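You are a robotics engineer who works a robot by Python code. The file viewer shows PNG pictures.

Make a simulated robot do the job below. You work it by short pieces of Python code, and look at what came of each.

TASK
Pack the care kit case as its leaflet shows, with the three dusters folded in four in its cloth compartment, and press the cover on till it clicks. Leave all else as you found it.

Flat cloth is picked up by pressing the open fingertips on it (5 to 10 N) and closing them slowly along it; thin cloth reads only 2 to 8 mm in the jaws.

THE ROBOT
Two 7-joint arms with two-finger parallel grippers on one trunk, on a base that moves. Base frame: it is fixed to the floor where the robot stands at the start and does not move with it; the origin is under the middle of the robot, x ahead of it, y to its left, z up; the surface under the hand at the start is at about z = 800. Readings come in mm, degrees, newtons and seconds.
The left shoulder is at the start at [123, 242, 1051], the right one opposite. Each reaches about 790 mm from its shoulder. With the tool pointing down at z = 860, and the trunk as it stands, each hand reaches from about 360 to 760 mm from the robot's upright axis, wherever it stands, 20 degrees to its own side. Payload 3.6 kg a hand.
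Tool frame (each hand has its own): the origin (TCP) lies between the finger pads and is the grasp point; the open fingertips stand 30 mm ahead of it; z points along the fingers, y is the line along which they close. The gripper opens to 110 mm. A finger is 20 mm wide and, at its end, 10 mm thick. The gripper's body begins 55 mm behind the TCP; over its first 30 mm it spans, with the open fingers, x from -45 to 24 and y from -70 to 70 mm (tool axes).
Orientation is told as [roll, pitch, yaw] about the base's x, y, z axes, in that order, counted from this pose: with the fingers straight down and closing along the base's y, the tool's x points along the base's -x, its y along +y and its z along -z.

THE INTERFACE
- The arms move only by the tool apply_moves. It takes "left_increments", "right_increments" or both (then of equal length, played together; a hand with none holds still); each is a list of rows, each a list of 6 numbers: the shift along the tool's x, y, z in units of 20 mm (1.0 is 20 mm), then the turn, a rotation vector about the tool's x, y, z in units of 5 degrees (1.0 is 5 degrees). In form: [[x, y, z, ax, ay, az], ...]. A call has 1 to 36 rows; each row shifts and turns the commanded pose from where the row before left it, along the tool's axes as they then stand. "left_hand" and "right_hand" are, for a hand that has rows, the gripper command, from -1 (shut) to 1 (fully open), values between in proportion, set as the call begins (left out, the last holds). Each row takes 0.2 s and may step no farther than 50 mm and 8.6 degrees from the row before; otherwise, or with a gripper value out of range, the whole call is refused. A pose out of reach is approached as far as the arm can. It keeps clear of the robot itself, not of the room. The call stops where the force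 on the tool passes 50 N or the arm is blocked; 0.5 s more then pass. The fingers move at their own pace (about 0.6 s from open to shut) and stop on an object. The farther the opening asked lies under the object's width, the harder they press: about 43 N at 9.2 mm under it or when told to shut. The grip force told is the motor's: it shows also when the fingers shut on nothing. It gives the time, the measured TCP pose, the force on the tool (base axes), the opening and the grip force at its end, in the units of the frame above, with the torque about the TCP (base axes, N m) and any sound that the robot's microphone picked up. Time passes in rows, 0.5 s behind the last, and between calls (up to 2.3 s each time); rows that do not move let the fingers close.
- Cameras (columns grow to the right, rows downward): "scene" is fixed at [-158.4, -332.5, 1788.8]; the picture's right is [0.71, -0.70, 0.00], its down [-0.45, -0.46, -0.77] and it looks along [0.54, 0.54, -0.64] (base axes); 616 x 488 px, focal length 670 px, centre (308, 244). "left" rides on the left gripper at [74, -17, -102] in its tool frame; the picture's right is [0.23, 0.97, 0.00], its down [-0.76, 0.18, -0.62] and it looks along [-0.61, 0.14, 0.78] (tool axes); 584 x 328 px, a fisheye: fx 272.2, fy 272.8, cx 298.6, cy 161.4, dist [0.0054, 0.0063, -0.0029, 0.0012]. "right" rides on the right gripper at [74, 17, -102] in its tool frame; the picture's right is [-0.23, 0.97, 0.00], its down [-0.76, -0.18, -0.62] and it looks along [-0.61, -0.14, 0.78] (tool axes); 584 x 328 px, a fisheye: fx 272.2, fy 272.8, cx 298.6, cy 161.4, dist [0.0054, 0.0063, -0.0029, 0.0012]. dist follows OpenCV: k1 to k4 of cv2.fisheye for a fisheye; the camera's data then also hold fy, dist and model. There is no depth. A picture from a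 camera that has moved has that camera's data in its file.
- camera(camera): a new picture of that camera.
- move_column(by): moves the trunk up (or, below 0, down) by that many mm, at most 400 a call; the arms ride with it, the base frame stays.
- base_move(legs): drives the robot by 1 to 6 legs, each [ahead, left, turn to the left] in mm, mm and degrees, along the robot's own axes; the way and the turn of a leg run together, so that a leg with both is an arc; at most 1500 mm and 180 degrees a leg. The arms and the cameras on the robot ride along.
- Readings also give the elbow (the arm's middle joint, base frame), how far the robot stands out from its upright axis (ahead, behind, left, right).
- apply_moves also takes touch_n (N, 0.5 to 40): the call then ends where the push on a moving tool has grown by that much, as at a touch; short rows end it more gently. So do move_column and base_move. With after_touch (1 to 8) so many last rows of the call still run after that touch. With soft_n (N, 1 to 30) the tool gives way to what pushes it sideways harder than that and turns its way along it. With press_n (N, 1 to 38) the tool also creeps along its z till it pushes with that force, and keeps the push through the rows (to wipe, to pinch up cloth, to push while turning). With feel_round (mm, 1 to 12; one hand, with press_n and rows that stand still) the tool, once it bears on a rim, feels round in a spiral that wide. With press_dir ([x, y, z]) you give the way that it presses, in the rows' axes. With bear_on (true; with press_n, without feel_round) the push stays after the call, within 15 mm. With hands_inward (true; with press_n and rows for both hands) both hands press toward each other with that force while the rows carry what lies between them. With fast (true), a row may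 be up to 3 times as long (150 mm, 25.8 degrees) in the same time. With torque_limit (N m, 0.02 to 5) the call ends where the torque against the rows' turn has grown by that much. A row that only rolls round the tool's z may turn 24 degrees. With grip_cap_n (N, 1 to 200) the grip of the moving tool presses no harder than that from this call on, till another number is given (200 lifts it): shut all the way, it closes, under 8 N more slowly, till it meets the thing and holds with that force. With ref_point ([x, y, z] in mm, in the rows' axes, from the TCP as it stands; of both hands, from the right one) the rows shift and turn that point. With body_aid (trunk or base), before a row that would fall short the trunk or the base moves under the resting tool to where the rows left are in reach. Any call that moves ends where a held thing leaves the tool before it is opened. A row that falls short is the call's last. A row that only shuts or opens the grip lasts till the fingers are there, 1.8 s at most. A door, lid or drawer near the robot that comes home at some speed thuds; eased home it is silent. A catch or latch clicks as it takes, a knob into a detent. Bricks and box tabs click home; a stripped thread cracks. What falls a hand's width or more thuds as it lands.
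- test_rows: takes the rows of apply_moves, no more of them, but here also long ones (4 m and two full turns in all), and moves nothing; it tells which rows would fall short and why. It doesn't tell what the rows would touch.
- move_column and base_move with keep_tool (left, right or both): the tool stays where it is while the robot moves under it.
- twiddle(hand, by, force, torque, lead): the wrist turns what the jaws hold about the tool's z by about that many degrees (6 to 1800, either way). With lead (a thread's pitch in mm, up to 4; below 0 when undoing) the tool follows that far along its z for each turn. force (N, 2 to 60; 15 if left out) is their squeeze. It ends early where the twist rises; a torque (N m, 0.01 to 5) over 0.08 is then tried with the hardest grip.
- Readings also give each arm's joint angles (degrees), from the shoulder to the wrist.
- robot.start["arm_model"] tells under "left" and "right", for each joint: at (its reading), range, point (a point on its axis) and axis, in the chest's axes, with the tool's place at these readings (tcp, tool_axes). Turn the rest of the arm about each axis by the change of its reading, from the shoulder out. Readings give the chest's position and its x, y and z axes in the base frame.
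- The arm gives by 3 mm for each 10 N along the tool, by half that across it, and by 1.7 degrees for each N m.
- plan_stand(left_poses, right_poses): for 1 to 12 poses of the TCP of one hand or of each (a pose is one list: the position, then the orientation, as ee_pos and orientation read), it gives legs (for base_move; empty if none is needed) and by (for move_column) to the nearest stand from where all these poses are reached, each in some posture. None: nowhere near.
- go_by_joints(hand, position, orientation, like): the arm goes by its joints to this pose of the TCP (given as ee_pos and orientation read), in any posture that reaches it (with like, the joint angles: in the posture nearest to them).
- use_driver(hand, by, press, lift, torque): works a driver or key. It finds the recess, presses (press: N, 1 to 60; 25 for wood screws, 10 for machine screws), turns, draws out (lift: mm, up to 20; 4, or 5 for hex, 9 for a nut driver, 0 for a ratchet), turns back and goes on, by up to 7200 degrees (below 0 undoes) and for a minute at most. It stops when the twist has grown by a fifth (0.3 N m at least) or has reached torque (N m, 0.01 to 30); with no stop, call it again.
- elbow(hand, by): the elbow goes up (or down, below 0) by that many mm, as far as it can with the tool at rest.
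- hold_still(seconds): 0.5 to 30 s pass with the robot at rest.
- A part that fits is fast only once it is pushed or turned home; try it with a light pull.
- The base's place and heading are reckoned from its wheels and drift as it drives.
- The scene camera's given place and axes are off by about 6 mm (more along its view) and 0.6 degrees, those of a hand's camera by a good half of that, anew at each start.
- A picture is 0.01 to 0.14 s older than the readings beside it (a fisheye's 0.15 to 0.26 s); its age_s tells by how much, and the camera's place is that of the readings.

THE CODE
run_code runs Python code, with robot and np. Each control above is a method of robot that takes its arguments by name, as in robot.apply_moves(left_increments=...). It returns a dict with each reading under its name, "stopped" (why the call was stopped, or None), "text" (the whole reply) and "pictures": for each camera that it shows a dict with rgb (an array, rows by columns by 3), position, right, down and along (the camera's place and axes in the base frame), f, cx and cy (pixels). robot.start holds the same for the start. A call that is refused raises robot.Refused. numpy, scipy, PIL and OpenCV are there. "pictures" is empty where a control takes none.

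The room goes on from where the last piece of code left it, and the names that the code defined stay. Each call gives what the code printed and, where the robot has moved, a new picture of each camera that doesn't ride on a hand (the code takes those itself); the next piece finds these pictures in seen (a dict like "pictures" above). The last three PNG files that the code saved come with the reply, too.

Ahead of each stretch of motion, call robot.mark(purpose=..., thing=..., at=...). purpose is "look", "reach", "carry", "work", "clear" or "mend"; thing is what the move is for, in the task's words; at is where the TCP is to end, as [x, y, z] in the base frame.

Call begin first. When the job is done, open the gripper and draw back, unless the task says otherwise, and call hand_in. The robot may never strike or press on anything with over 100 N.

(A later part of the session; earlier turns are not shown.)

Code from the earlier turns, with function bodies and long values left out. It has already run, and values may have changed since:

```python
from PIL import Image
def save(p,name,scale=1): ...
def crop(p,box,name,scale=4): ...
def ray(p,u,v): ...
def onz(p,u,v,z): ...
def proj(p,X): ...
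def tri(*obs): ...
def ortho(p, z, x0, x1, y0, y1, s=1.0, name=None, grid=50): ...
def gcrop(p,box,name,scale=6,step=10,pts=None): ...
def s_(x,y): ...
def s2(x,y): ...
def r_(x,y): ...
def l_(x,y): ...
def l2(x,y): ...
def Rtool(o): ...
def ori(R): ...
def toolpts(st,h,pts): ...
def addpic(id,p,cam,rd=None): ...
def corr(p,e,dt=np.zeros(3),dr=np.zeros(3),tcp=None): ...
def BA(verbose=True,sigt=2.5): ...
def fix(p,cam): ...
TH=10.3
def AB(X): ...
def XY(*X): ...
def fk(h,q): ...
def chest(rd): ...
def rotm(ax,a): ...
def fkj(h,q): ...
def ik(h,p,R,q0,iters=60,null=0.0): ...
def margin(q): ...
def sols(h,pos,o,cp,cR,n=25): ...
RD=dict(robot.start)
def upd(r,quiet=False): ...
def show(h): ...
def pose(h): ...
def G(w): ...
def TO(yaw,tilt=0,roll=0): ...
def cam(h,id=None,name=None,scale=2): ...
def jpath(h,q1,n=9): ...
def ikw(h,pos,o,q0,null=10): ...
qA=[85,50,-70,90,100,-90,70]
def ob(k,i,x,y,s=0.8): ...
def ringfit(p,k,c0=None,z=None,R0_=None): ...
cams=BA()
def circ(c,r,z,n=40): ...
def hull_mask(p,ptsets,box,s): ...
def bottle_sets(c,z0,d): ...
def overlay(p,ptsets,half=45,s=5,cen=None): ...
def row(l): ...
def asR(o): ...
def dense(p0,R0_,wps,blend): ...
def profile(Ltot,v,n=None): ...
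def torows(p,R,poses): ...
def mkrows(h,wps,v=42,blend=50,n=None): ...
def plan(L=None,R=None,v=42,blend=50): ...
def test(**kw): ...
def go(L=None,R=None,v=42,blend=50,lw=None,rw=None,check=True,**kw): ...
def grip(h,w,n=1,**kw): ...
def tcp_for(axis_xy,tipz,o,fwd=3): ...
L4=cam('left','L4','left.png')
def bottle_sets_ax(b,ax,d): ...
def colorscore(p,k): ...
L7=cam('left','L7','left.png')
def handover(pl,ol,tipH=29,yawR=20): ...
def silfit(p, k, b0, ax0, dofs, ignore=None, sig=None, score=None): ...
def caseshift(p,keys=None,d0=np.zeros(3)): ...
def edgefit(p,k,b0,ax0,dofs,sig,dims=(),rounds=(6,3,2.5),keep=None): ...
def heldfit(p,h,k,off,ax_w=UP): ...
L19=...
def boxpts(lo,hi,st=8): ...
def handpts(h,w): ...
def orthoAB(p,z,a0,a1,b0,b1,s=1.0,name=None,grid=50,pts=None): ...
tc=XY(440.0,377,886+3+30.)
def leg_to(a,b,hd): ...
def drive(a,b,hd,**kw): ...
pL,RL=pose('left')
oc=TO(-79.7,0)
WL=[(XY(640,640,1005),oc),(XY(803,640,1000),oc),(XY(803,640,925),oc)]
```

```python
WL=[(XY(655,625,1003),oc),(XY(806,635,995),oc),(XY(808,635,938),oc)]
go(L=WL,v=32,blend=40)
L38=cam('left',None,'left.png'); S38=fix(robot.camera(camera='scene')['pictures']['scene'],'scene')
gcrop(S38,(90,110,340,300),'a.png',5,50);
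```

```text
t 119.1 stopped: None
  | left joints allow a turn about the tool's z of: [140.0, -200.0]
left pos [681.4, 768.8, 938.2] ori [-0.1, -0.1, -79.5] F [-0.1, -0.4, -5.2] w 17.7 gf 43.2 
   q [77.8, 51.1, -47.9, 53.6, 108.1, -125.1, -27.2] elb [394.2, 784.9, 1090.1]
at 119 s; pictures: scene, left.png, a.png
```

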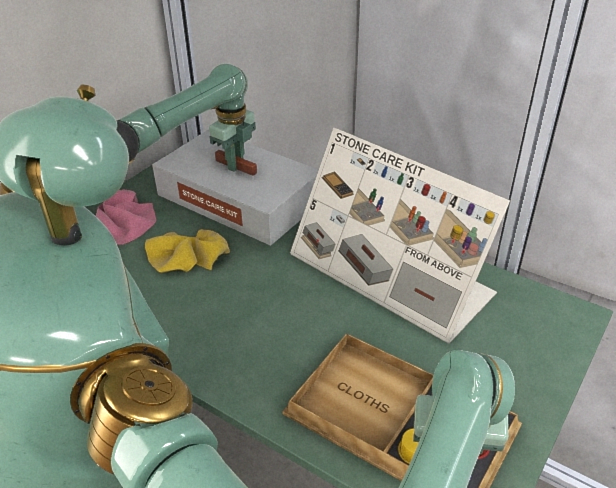

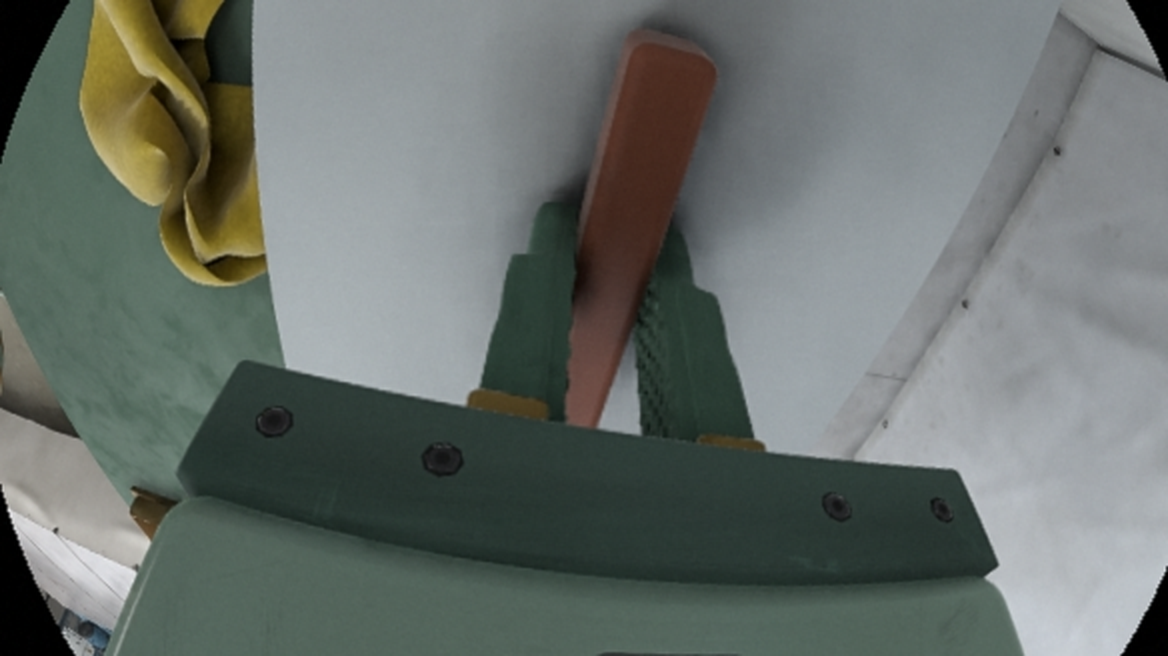

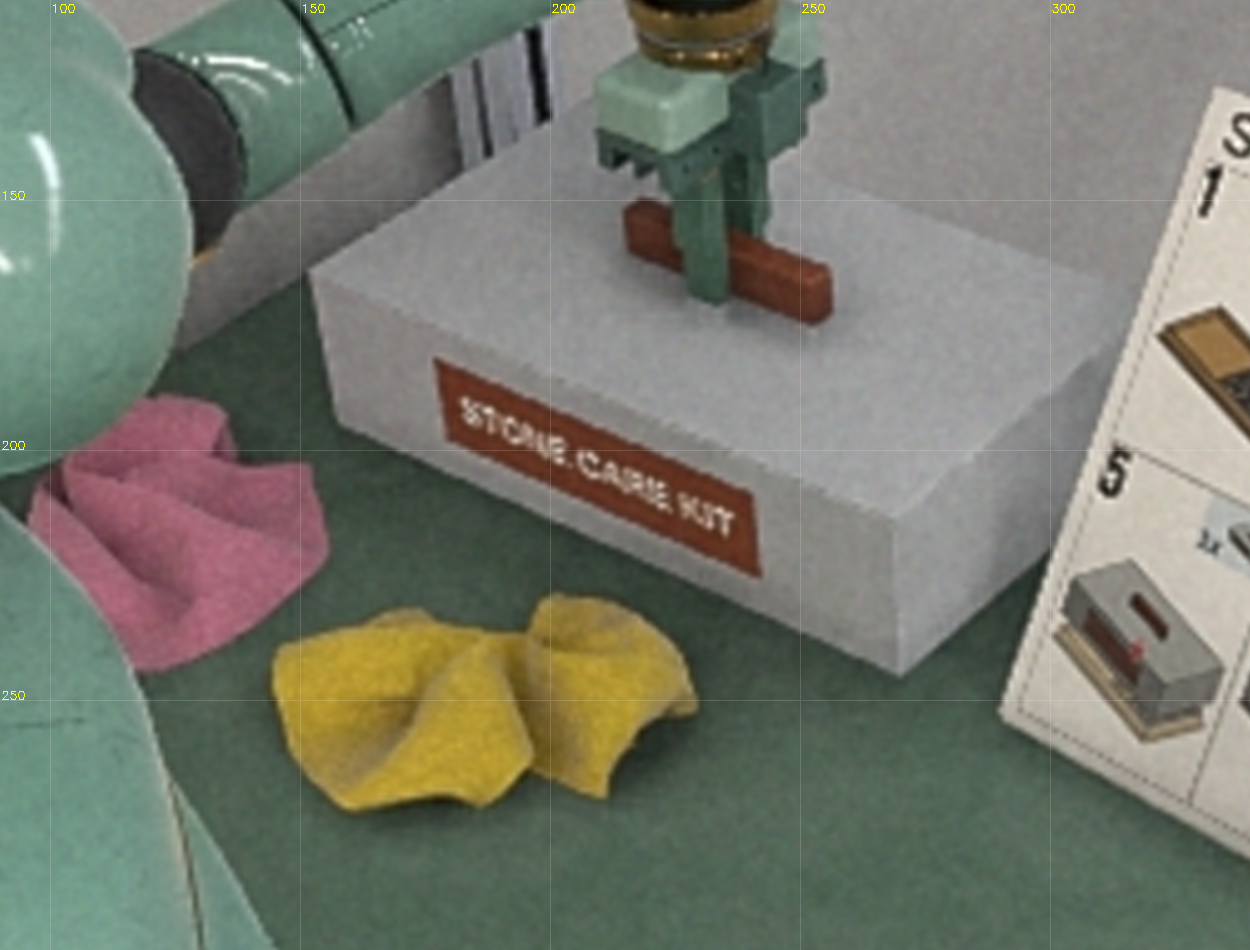

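```python
pL,RL=pose('left')
print([AB(onz(S38,90+x/5,110+y/5,815)) for x,y in[(335,420),(902,674)]])
r=go(L=[(pL+[0,0,-32],None)],v=6,touch_n=6)
```

```text
[array([707.3, 808.8, 815. ]), array([704.4, 449.1, 815. ])]
t 120.9 stopped: stopped in row 6 (left hand): the force on the tool changed by as much as was asked; the commanded pose now lies on the row's line, as far along as the tool got
  | left joints allow a turn about the tool's z of: [140.0, -200.0]
  | stopped in row 6 (left hand): the force on the tool changed by as much as was asked; the commanded pose now lies on the row's line, as far along as the tool got
left pos [681.7, 769.1, 919.4] ori [-0.1, 0.1, -79.5] F [-0.4, -0.1, -4.0] w 17.7 gf 42.8 
   q [75.8, 50.5, -47.6, 52.7, 105.6, -121.8, -29.5] elb [394.2, 782.9, 1081.9]
at 121 s; pictures: scene
```

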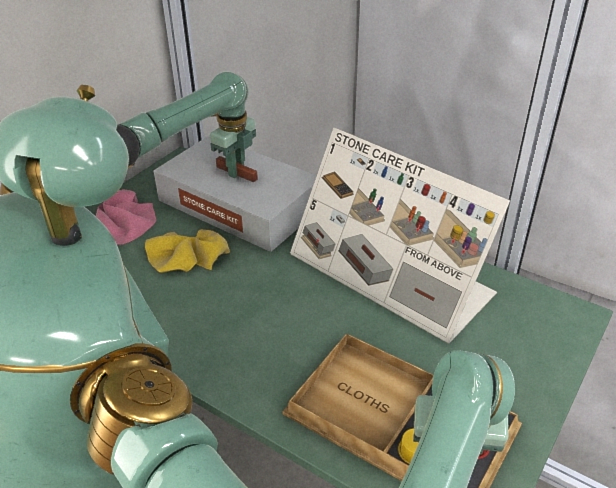

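```python
pL,RL=pose('left'); COVER_TCP=pL.copy(); COVER_BASE=list(RD['robot x, y, heading'])
robot.mark(purpose='clear',thing='cover',at=list(pL+[0,0,60]))
grip('left',45,1)
robot.mark(purpose='reach',thing='yellow duster',at=list(XY(590,600,960)))
go(L=[(pL+[-3,0,75],None),(XY(610,610,975),TO(-20,0))],v=38,blend=40)
L39=cam('left',None,'left.png')
a=gcrop(L19,(75,0,290,180),None,3.2,1000); b=gcrop(L7,(455,0,584,140),None,4.1,1000)
Image.fromarray(np.hstack([a[:570],b[:570]])).save('a.png')
```

```text
t 121.5 stopped: None
  | left joints allow a turn about the tool's z of: [140.0, -200.0]
left pos [681.3, 768.8, 919.6] ori [-0.1, 0.1, -79.4] F [0.1, -0.1, -0.3] w 44.7 gf 0.1 
   q [75.8, 50.5, -47.6, 52.8, 105.6, -121.8, -29.4] elb [394.2, 782.9, 1081.9]
t 124.5 stopped: None
  | left joints allow a turn about the tool's z of: [240.0, -110.0]
left pos [490.2, 710.8, 974.9] ori [-0.2, -0.3, -20.5] F [0.6, -0.1, -0.2] w 44.7 gf 0.0 
   q [74.5, 84.7, -60.4, 117.6, 128.3, -115.6, 63.7] elb [266.9, 897.0, 1142.1]
at 125 s; pictures: scene, left.png, a.png
```

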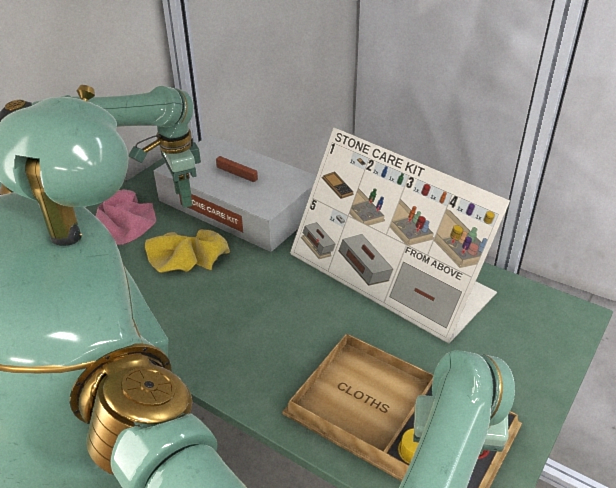

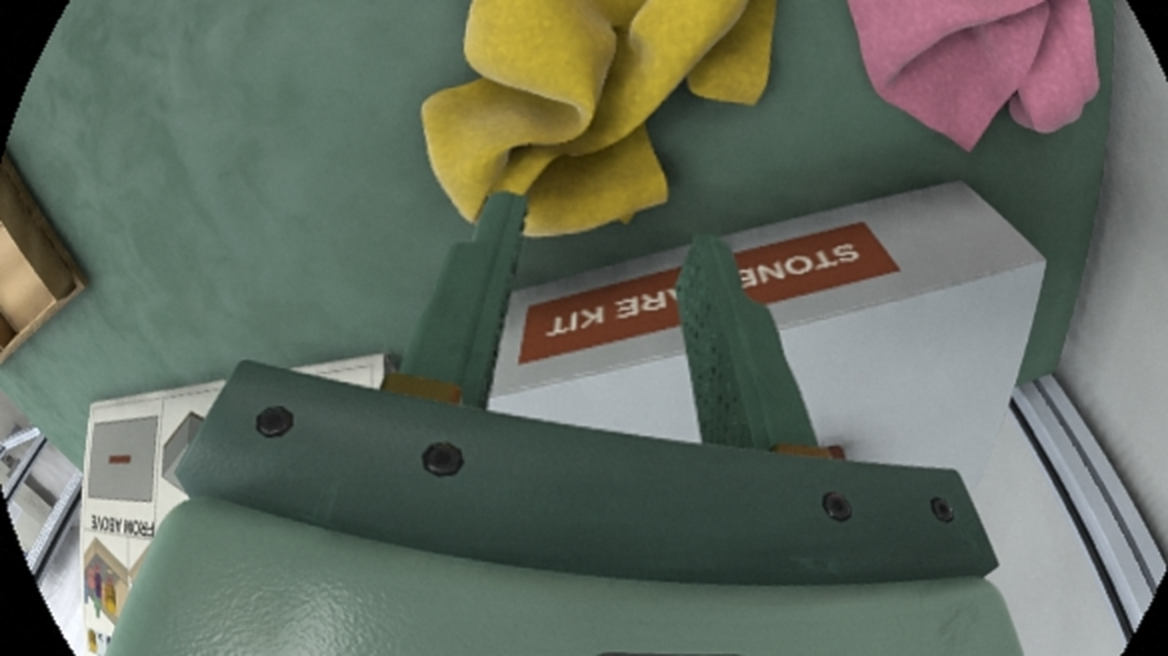

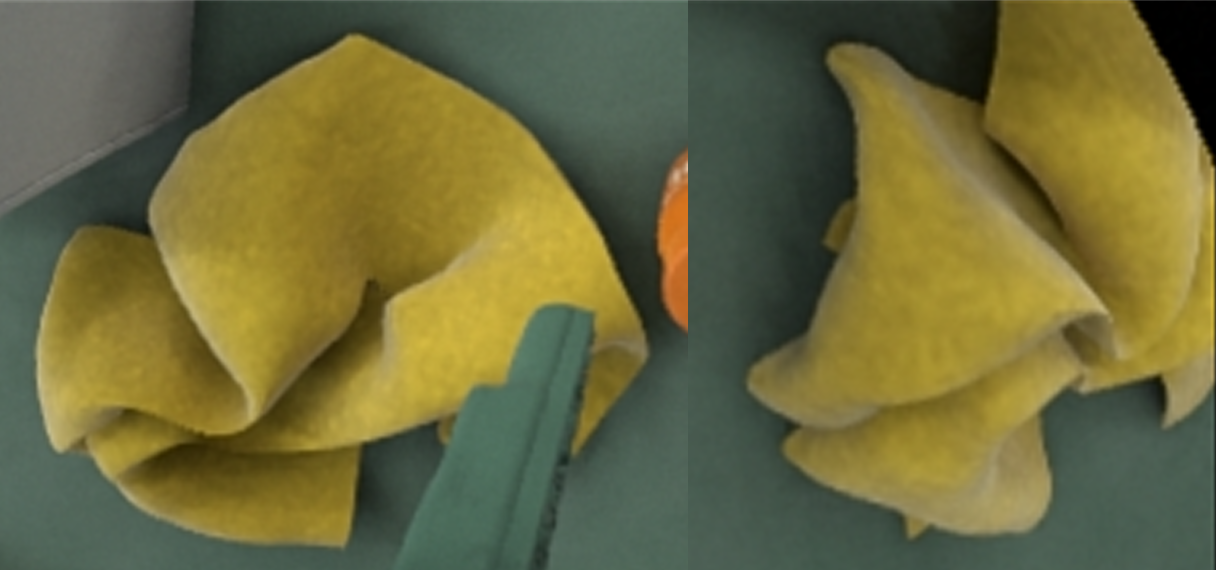

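```python
gcrop(L39,(200,0,400,130),'a.png',7,20)
gcrop(L38,(30,0,140,150),'b.png',7,20)
a=gcrop(cams['L1'],(270,60,415,175),None,6,20); b=gcrop(L4,(290,0,584,115),None,2.0,1000)
Image.fromarray(a).save('c.png')
```

```text
at 125 s; pictures: a.png, b.png, c.png
```

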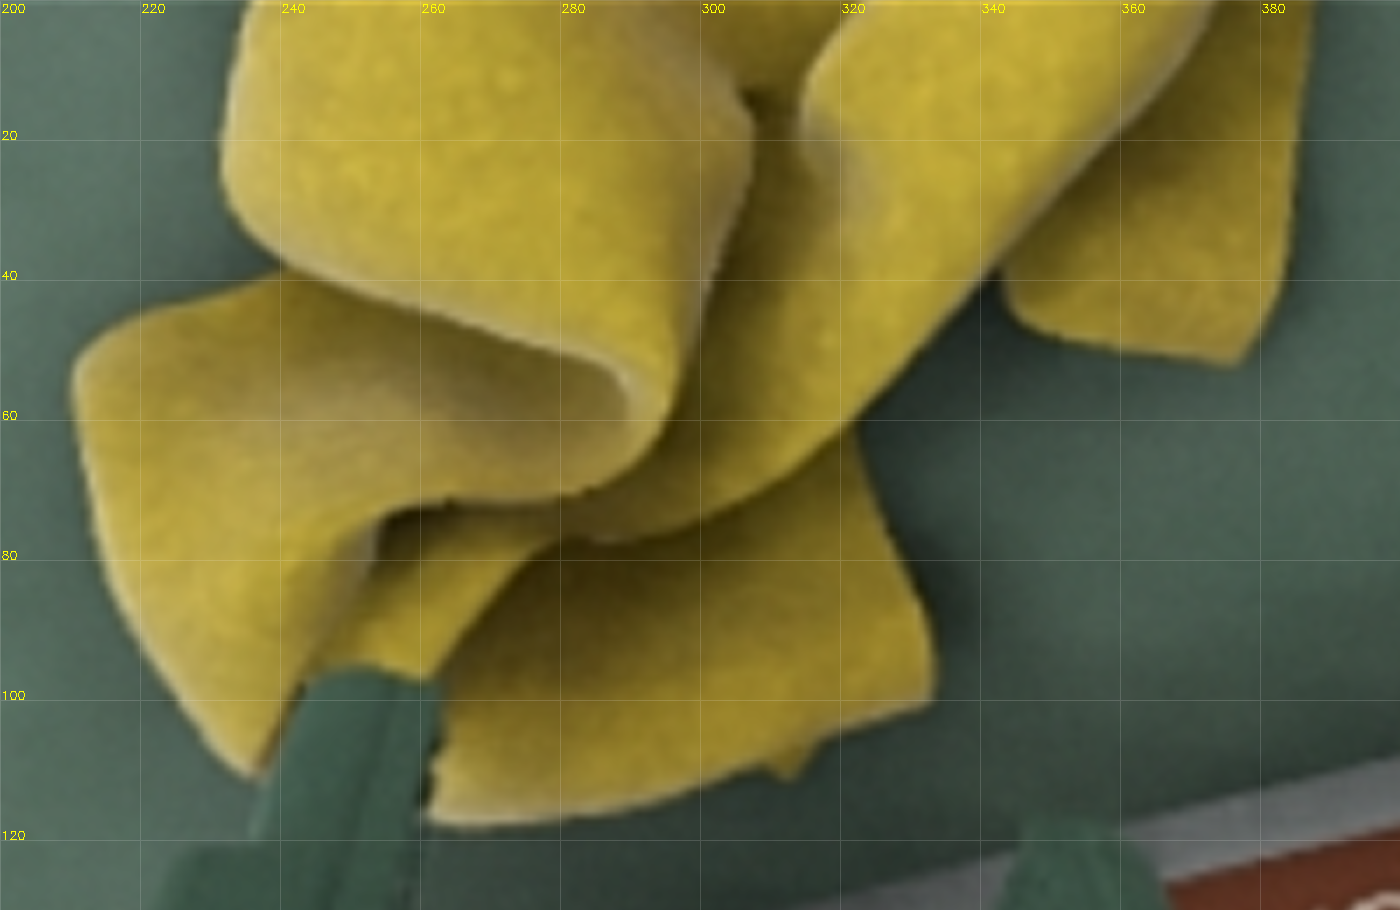

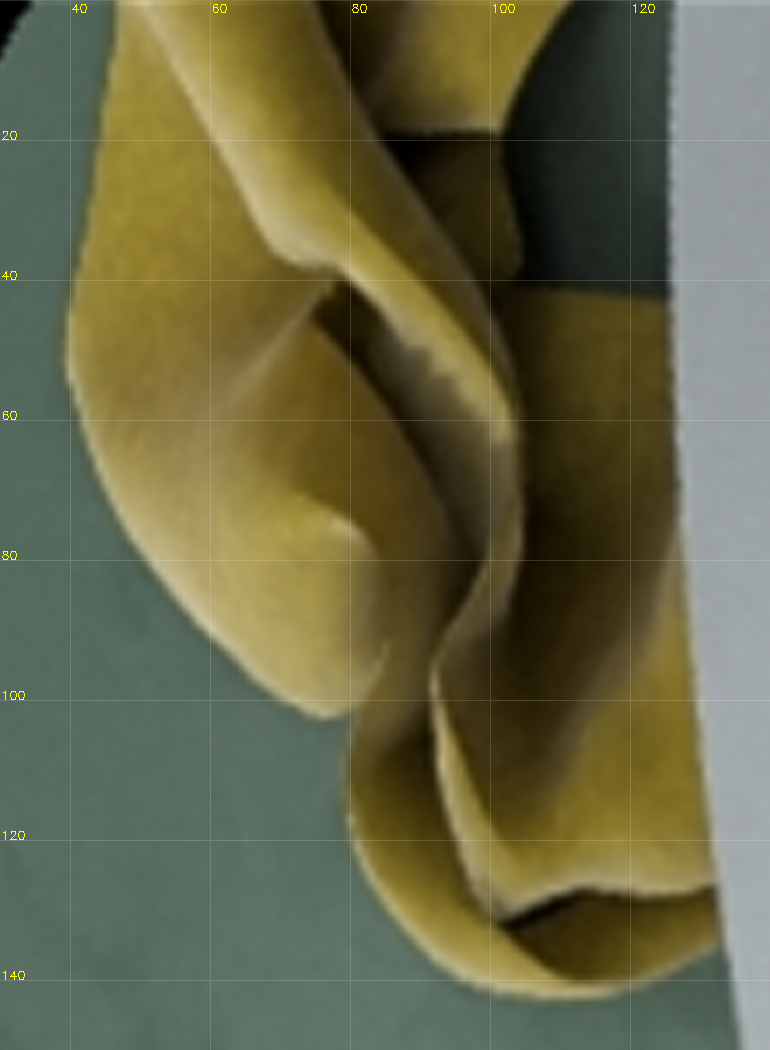

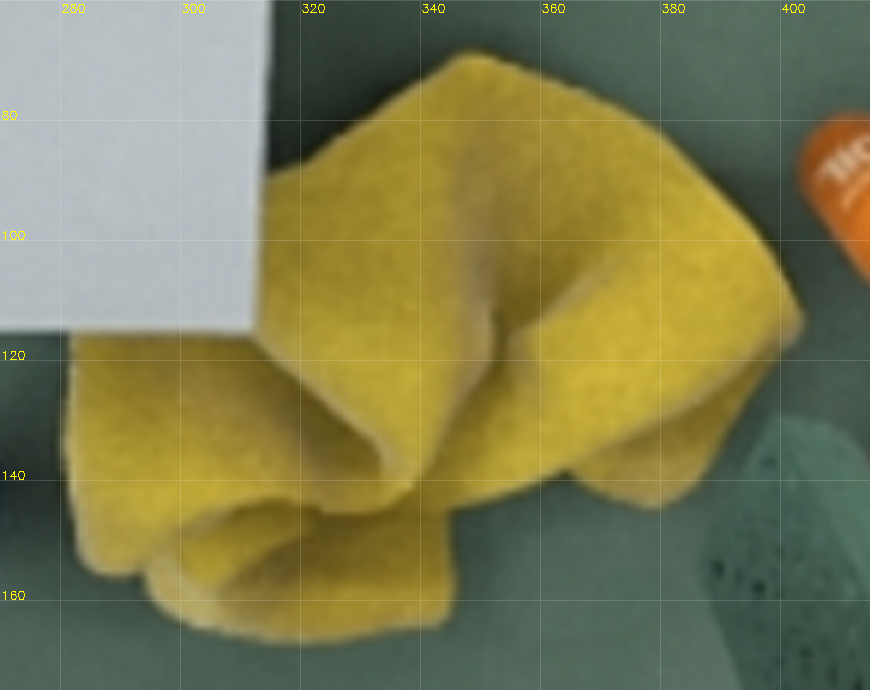

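```python
L1c=cams['L1']
X1,e=tri((L39,292,58),(L19,75+252/3.2,415/3.2),(L1c,336,139)); print(AB(X1),e)
X2,e=tri((L39,232,25),(L19,75+152/3.2,208/3.2)); print(AB(X2),e)
X3,e=tri((L39,307,18),(L19,75+365/3.2,290/3.2),(L1c,351,115)); print(AB(X3),e)
X4,e=tri((L39,315,15),(L19,75+388/3.2,302/3.2),(L1c,355,117)); print(AB(X4),e)
a=orthoAB(L19,835,470,720,490,740,3,None,20,pts=AB([X1,X2,X3,X4])); b=orthoAB(L39,835,470,720,490,740,3,None,20,pts=AB([X1,X2,X3,X4]))
Image.fromarray(np.hstack([a,b])).save('a.png')
```

```text
[606.7 603.4 830.6] [1.3370737211043926, 1.71869803881061, 1.1074395457193793]
[559.8 559.6 813.1] [1.4490338751600427, 1.4496779994751792]
[578.3 626.1 802.6] [1.0602099689676745, 0.8995069169244579, 1.5717435022843587]
[578.7 633.5 805.3] [2.560892167569453, 0.8109720814960827, 3.3139898347818946]
at 125 s; pictures: a.png
```

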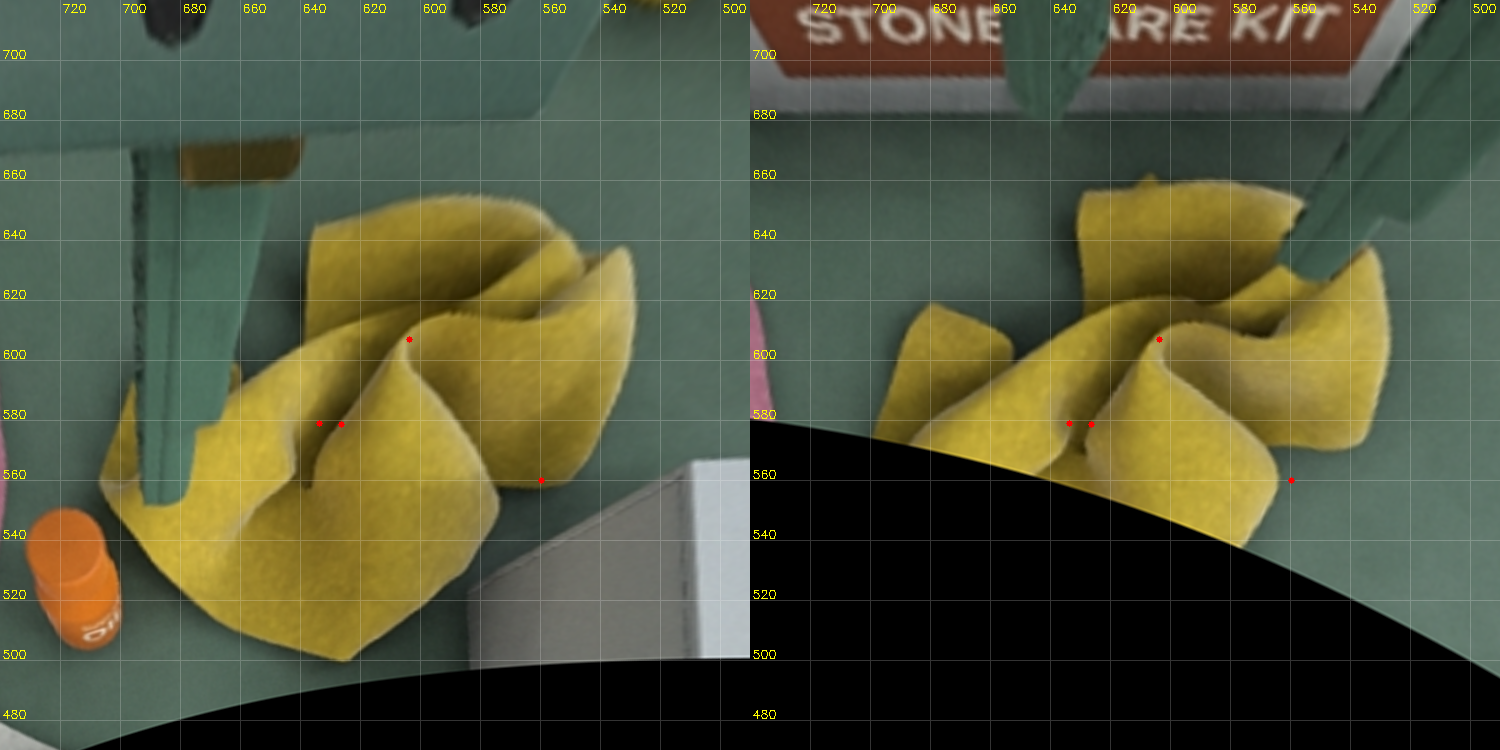

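```python
og=TO(5,0); tg=XY(594,604,815+30)
robot.mark(purpose='reach',thing='yellow duster',at=list(tg))
go(L=[(tg+[0,0,50],og),(tg,og)],v=28,blend=30)
L40=cam('left',None,'left.png')
grip('left',0,4)
L41=cam('left',None,'a.png')
```

```text
t 127.0 stopped: None
  | left joints allow a turn about the tool's z of: [250.0, -90.0]
left pos [476.2, 700.6, 844.5] ori [0.2, 0.0, 4.9] F [0.2, -0.3, -0.2] w 44.7 gf 0.0 
   q [59.6, 81.6, -68.9, 116.7, 102.7, -90.3, 80.9] elb [273.1, 890.8, 1112.8]
t 129.3 stopped: None
  | left joints allow a turn about the tool's z of: [250.0, -90.0]
left pos [476.5, 700.7, 844.9] ori [0.2, 0.2, 5.0] F [0.1, -0.3, 0.0] w 2.4 gf 42.7 
   q [59.7, 81.5, -68.8, 116.6, 103.0, -90.6, 81.0] elb [273.9, 891.1, 1113.0]
at 129 s; pictures: scene, left.png, a.png
```

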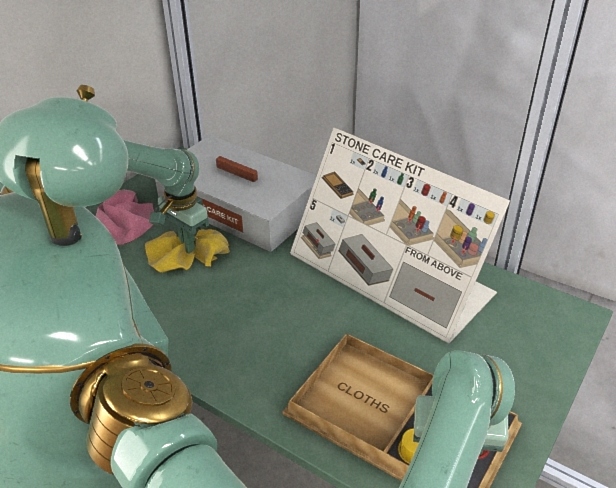

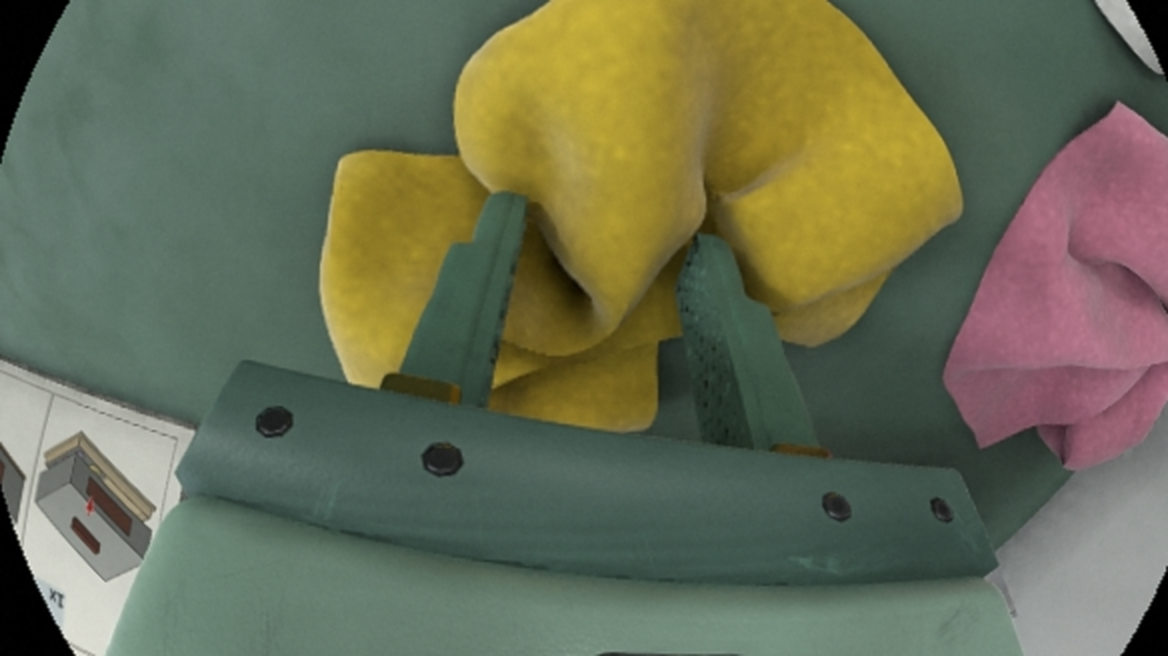

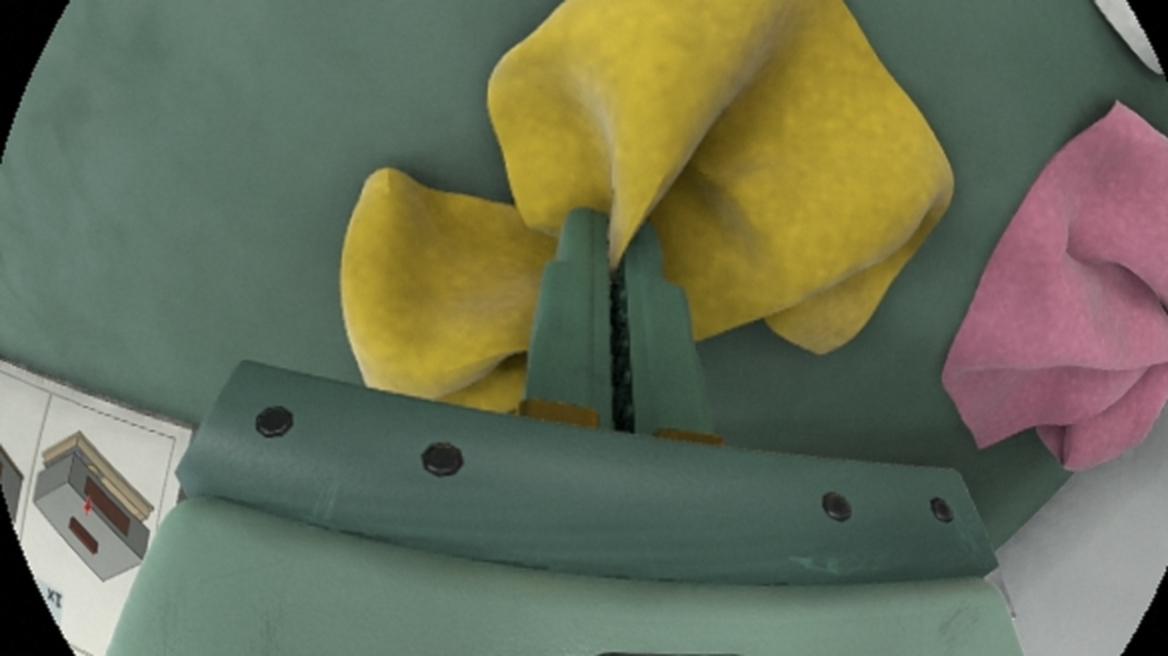

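```python
def rel(p,yaw,tilt=0,roll=0):
    x,y,h=RD['robot x, y, heading']; c,s=np.cos(np.radians(h)),np.sin(np.radians(h))
    return np.array([x+c*p[0]-s*p[1],y+s*p[0]+c*p[1],p[2]]),TO(yaw+h,tilt,roll)
ql=RD['left_joint angles']; qr=RD['right_joint angles']
for p_,y_,t_ in[((460,50,1270),-40,45),((460,50,1300),-50,55),((460,50,1300),-20,50),((460,50,1300),-90,50),((460,50,1300),10,50),((460,140,1130),-90,15),((300,140,840),-90,0),((600,140,840),-90,0)]:
    print('L',p_,y_,t_,ikw('left',*rel(p_,y_,t_),qA))
for p_,y_,t_ in[((420,-150,1010),70,80),((460,30,1000),70,85),((460,30,1000),45,85),((460,30,1000),20,85),((460,30,1000),90,75),((460,30,1000),110,75)]:
    print('R',p_,y_,t_,ikw('right',*rel(p_,y_,t_),qA))
```

```text
L (460, 50, 1270) -40 45 (array([123.4,  34.4, -66.5, 111.5, 122.1, -99.1,  74.4]), np.float64(0.0), 32, array([ 417. ,  702.4, 1270.8]))
L (460, 50, 1300) -50 55 (array([116.2,  36.6, -56.4, 112.1, 117.8, -91.9,  60.8]), np.float64(0.0), 32, array([ 424.2,  713. , 1241.2]))
L (460, 50, 1300) -20 50 (array([ 134.5,   30.2,  -73.7,  111.3,  118.8, -106.7,   99.7]), np.float64(0.0), 33, array([ 396.3,  685.2, 1319.3]))
L (460, 50, 1300) -90 50 (array([ 106.1,   26.9,  -43.8,   90. ,  149.5, -110.2,   22.1]), np.float64(0.0), 15, array([ 446.6,  663.4, 1203.4]))
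L (460, 50, 1300) 10 50 (array([ 151.4,   18.6,  -92.6,  103.9,  129.8, -117.3,  131.2]), np.float64(0.0), 19, array([ 345.5,  634.6, 1389.6]))
L (460, 140, 1130) -90 15 (array([ 117.9,   42.8,  -83. ,  104.6,  150.2, -111. ,   12.1]), np.float64(0.0), 14, array([ 415.6,  740.2, 1231.5]))
L (300, 140, 840) -90 0 (array([  77.2,   42.9,  -96.7,  138.4,   96.2, -106.9,   41.3]), np.float64(0.0), 6, array([ 407.7,  742.3, 1052.7]))
L (600, 140, 840) -90 0 (array([  79.5,   19.3,  -75.6,   63.6,  103.1, -106.2,  -13.9]), np.float64(0.0), 42, array([ 438.8,  617.2, 1052. ]))
R (420, -150, 1010) 70 80 (array([ 18.2,  55.5, -16.4, 130.1, 117.7, -44.1, -34. ]), np.float64(0.0), 14, array([  23.5, -118.9,  974.5]))
R (460, 30, 1000) 70 85 (array([ 60.8,  38. , -71.5, 118.9,  48.2, -15.1,  19.2]), np.float64(0.0), 25, array([194. , -75.2, 993. ]))
R (460, 30, 1000) 45 85 (array([ 48.2,  29.2, -66.4, 128.5,   4.3, -51.5,  67.7]), np.float64(0.0), 15, array([180.1, -29.4, 934.9]))
R (460, 30, 1000) 20 85 (array([ 42.7,  14.5, -69.8, 126.9,  -7.9, -87.7,  83.8]), np.float64(0.0), 17, array([188. ,  48.5, 897.3]))
R (460, 30, 1000) 90 75 (array([ 51.9,  26.1, -46.8, 107.2, 111.5, -60.2, -25.3]), np.float64(0.0), 37, array([204.6, -23.9, 949.4]))
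R (460, 30, 1000) 110 75 (array([ 52.6,  13.2, -36.1,  90.1, 133. , -95.7, -29.8]), np.float64(0.0), 31, array([236.3,  33.8, 941.2]))
at 129 s; pictures: none, as the robot has not moved
```

```python
pL,RL=pose('left')
robot.mark(purpose='carry',thing='yellow duster',at=list(XY(480,370,1280)))
WL=[(pL+[-15,-25,260],TO(-15,12)),rel((460,50,1280),-40,45)]
WR=[rel((410,-330,1050),55,40),rel((400,-200,1030),62,70)]
go(L=WL,R=WR,v=36,blend=100,rw=60)
drive(20,320,10.3)
def look(names=('right','left'),z=None):
    global Lp,Rp,Sp
    Lp=cam('left'); Rp=cam('right'); Sp=fix(robot.camera(camera='scene')['pictures']['scene'],'scene')
    if 'left' in names: save(Lp,'left.png',2)
    if 'right' in names: save(Rp,'right.png',2)
look()
```

```text
t 134.2 stopped: None
  | left joints allow a turn about the tool's z of: [280.0, -130.0]
  | right joints allow a turn about the tool's z of: [210.0, -130.0]
left pos [467.5, 339.1, 1279.8] ori [0.2, -44.9, -53.1] F [1.6, -1.6, -1.0] w 2.4 gf 42.8 
   q [106.6, 21.8, -42.0, 109.7, 127.3, -132.3, 90.4] elb [449.9, 637.0, 1207.1]
right pos [351.4, 110.1, 1029.5] ori [0.4, -69.7, 48.3] F [0.1, -0.2, 0.0] w 60.0 gf 0.0 
   q [68.1, 89.3, -71.2, 138.9, 127.5, -19.1, -41.1] elb [-11.0, -171.0, 1143.0]
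t 136.4 stopped: None
leg [-43. -79.  24.] now ab [ 18.6 317.6] 10.0 stands [490.0, 320.0, 410.0, 620.0]
left pos [404.8, 449.1, 1280.0] ori [0.3, -44.8, -29.8] F [2.0, -0.7, -1.0] w 2.4 gf 43.1 
   q [106.6, 21.8, -42.0, 109.7, 127.3, -132.3, 90.4] elb [271.1, 716.0, 1206.9]
right pos [389.8, 193.5, 1029.6] ori [0.4, -69.7, 71.8] F [0.1, -0.2, 0.1] w 60.0 gf 0.1 
   q [68.1, 89.3, -71.2, 138.9, 127.4, -19.1, -41.1] elb [168.9, -208.1, 1143.1]
at 138 s; pictures: scene, left.png, right.png
```

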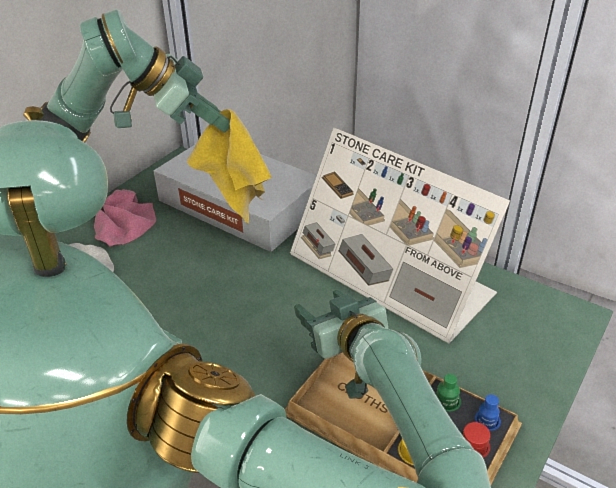

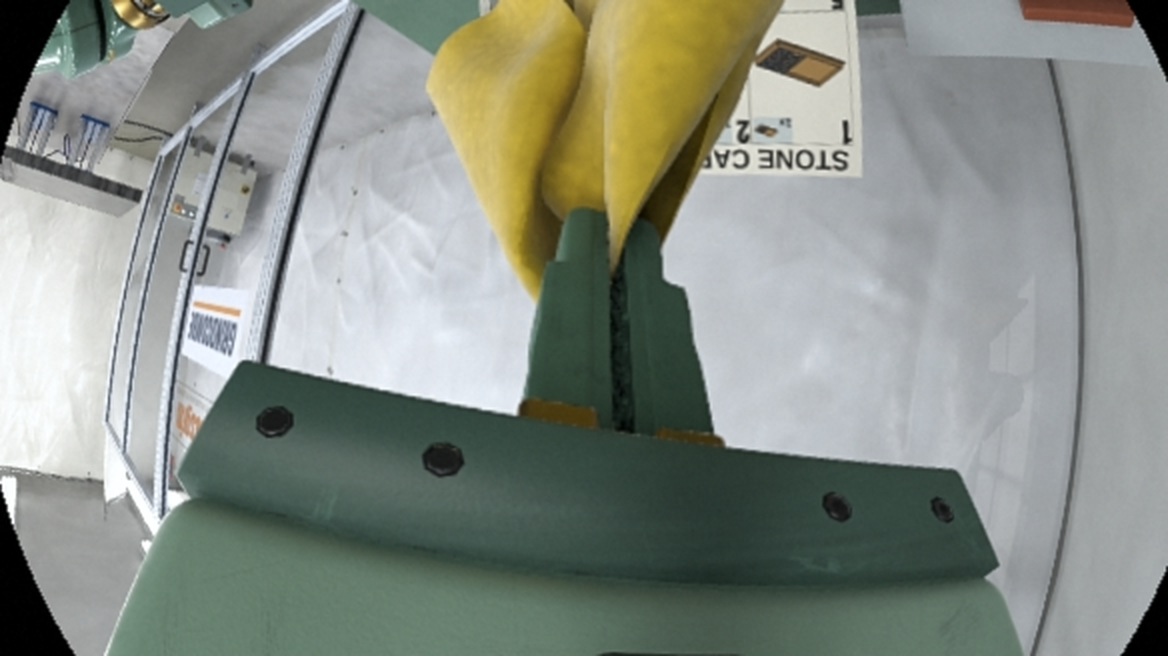

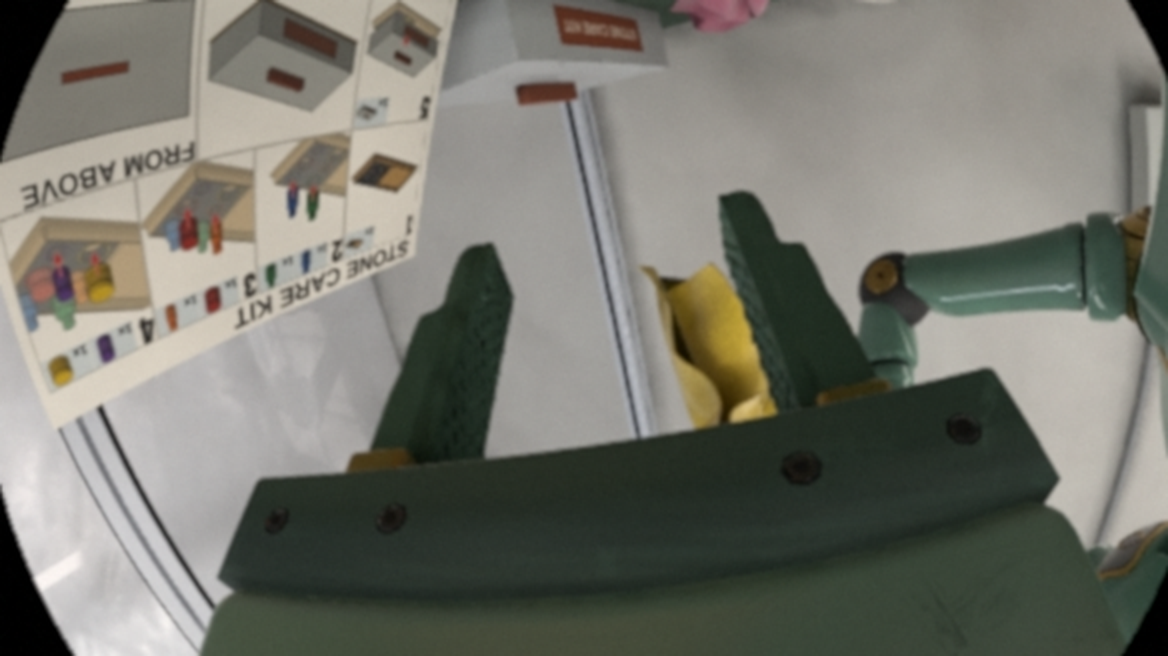

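```python
a=gcrop(Sp,(175,95,290,235),None,7); b=gcrop(Rp,(305,105,400,245),None,7)
Image.fromarray(np.hstack([a,b])).save('a.png')
```

```text
at 138 s; pictures: a.png
```

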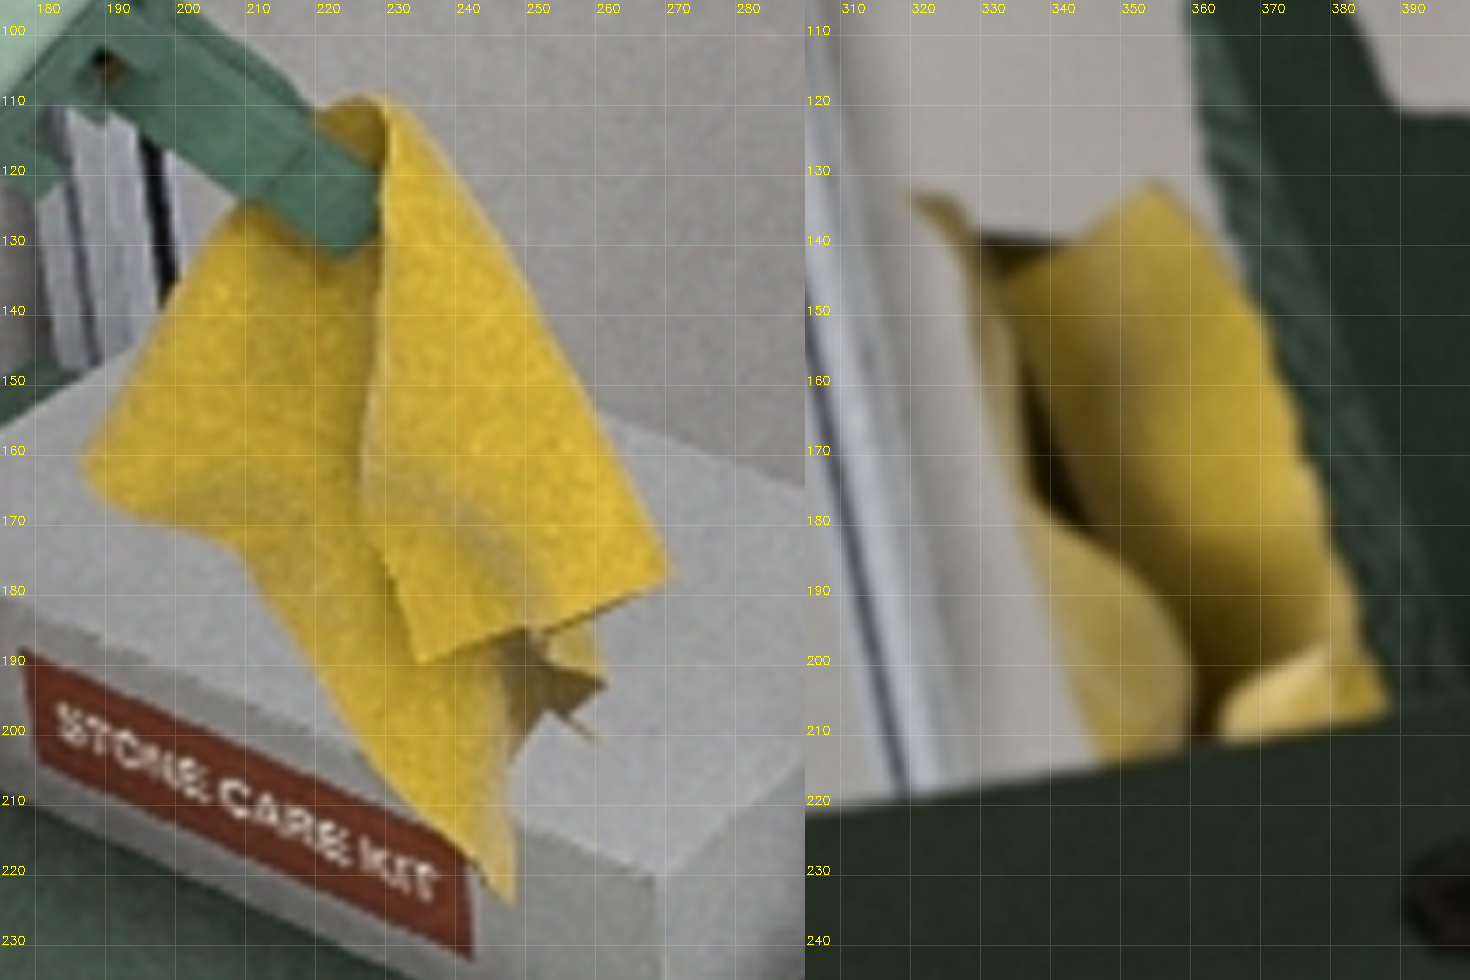

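```python
def tp(h,q): p,R=pose(h); return p+np.array(q,float)@R.T
print(proj(Sp,tp('left',[[10,-11,30],[-10,-11,30]])), proj(Sp,tp('right',[[10,35,30],[-10,35,30],[10,-35,30],[-10,-35,30]])))
for s in[(247.5,224),(260,201),(234.5,189.5),(271,177),(261.5,193)]:
    for r in[(355,131),(319,132.5)]:
        X,e=tri((Sp,*s),(Rp,*r)); print(s,r,AB(X),np.round(e,1),round(np.linalg.norm(X-tp('left',[0,0,25]))))
gcrop(Sp,(280,280,400,400),'a.png',6,pts=proj(Sp,tp('right',[[x,y,30] for x in(-10,10) for y in(-40,-30,30,40)])));
```

```text
[[222.3 129.1]
 [230.3 120. ]] [[294.7 315.4]
 [292.5 304.4]
 [332.5 301.1]
 [330.6 290.3]]
(247.5, 224) (355, 131) [ 482.2  319.6 1072.1] [2.9 2.9] 194
(247.5, 224) (319, 132.5) [ 512.5  322.5 1062.7] [16.7 16.7] 204
(260, 201) (355, 131) [ 507.3  331.4 1086.6] [23.5 23.5] 178
(260, 201) (319, 132.5) [ 544.9  340.3 1075.8] [2.8 2.8] 195
(234.5, 189.5) (355, 131) [ 518.4  384.7 1093.4] [11. 11.] 173
(234.5, 189.5) (319, 132.5) [ 558.6  392.1 1082. ] [13.1 13.1] 195
(271, 177) (355, 131) [ 532.2  344.8 1102.9] [44. 44.] 165
(271, 177) (319, 132.5) [ 577.7  360.1 1090.8] [22.1 22.1] 192
(261.5, 193) (355, 131) [ 515.8  339.4 1091.8] [28.7 28.7] 173
(261.5, 193) (319, 132.5) [ 555.9  350.1 1080.5] [7.4 7.4] 193
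at 138 s; pictures: a.png
```

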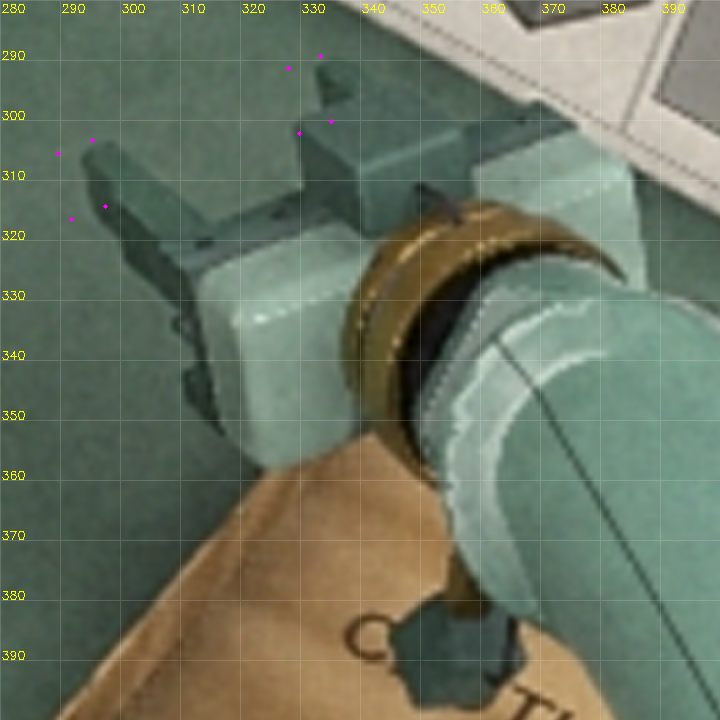

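```python
def shifted(p,du,dv): q=dict(p); q['cx']=p['cx']+du; q['cy']=p['cy']+dv; return q
def edgedir(pa,a0,a1,pb,b0,b1):
    na=np.cross(ray(pa,*a0),ray(pa,*a1)); nb=np.cross(ray(pb,*b0),ray(pb,*b1)); d=np.cross(na,nb); d/=np.linalg.norm(d)
    if d@(ray(pb,*b1)-ray(pb,*b0))<0: d=-d
    return d
Sq=shifted(Sp,4,1)
Ca,e=tri((Sq,247.5,224),(Rp,355,130.5)); print(AB(Ca),e)
Cc,e=tri((Sq,260,201),(Rp,319,132.5)); print(AB(Cc),e)
e1=edgedir(Sq,(247.5,224),(230,204),Rp,(355,130.5),(366,148)); e2=edgedir(Sq,(247.5,224),(248,205),Rp,(355,130.5),(341,141))
print(AB(e1*100),AB(e2*100),np.degrees(np.arccos(e1@e2)),AB(np.cross(e1,e2)*100))
for s in[(234.5,189.5)]:
    for z in(1120,1140,1160,1180,1200): X=onz(Sq,*s,z); print(AB(X),round(np.linalg.norm(X-tp('left',[0,0,25]))),proj(Rp,X),proj(Lp,X))
```

```text
[ 483.   326.9 1072.2] [0.6624571085665598, 0.671409755697503]
[ 546.   347.1 1076.2] [0.10983485086519638, 0.15944389380903068]
[-58.5 -61.1  53.3] [73.8 52.  42.9] 121.39865878916662 [-54.   64.5  14.7]
[ 502.  366. 1120.] 143 [357.6 156.3] [344.8 -42.5]
[ 480.6  346.1 1140. ] 123 [369.1 174.9] [304.6 -39.7]
[ 459.2  326.2 1160. ] 112 [381.4 195.4] [257.6 -33.2]
[ 437.8  306.4 1180. ] 111 [394.4 217.7] [205.1 -21.6]
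[ 416.4  286.5 1200. ] 121 [408.  241.6] [150.   -4.3]
at 138 s; pictures: none, as the robot has not moved
```

```python
def TA(yaw,tilt=0,roll=0): return TO(yaw+TH,tilt,roll)
og=TA(42,92); Rg=Rtool(og); tg=Ca-Rg@[7,0,18]; pre=tg-Rg[:,2]*70
print(ikw('right',pre,og,RD['right_joint angles']),ikw('right',tg,og,RD['right_joint angles']))
robot.mark(purpose='reach',thing='corner of the yellow duster',at=list(tg))
Rp0=Rp
go(R=[(pre,og)],v=32)
look(('right',))
```

```text
(array([ 28.9,  36.5, -43.3, 144. ,  14.5, -56.3,  54.3]), np.float64(67.9), 0, array([215.9, -56.5, 909.8])) (array([ 41.7,  27.4, -50.6, 138.7,  14. , -57.4,  56.9]), np.float64(0.0), 5, array([268.7,  -0.1, 916.4]))
Traceback (most recent call last):
  File "code75", line 7, in <module>
    go(R=[(pre,og)],v=32)
    ~~^^^^^^^^^^^^^^^^^^^
  File "code21", line 51, in go
    if 'every row is in reach' not in t: raise RuntimeError('not moved: '+t)
                                         ^^^^^^^^^^^^^^^^^^^^^^^^^^^^^^^^^^^
RuntimeError: not moved: right hand would fall short: row 3, 4, 5, 6, 7, 8 (row 3: joint 4 at its end (1 is at the shoulder); short by 22.0 mm and 4.0 degrees; the last pose is in reach with the trunk moved by 50.0 mm; with body_aid the robot looks for a place from which the rows are in reach)
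at 138 s; pictures: scene
```

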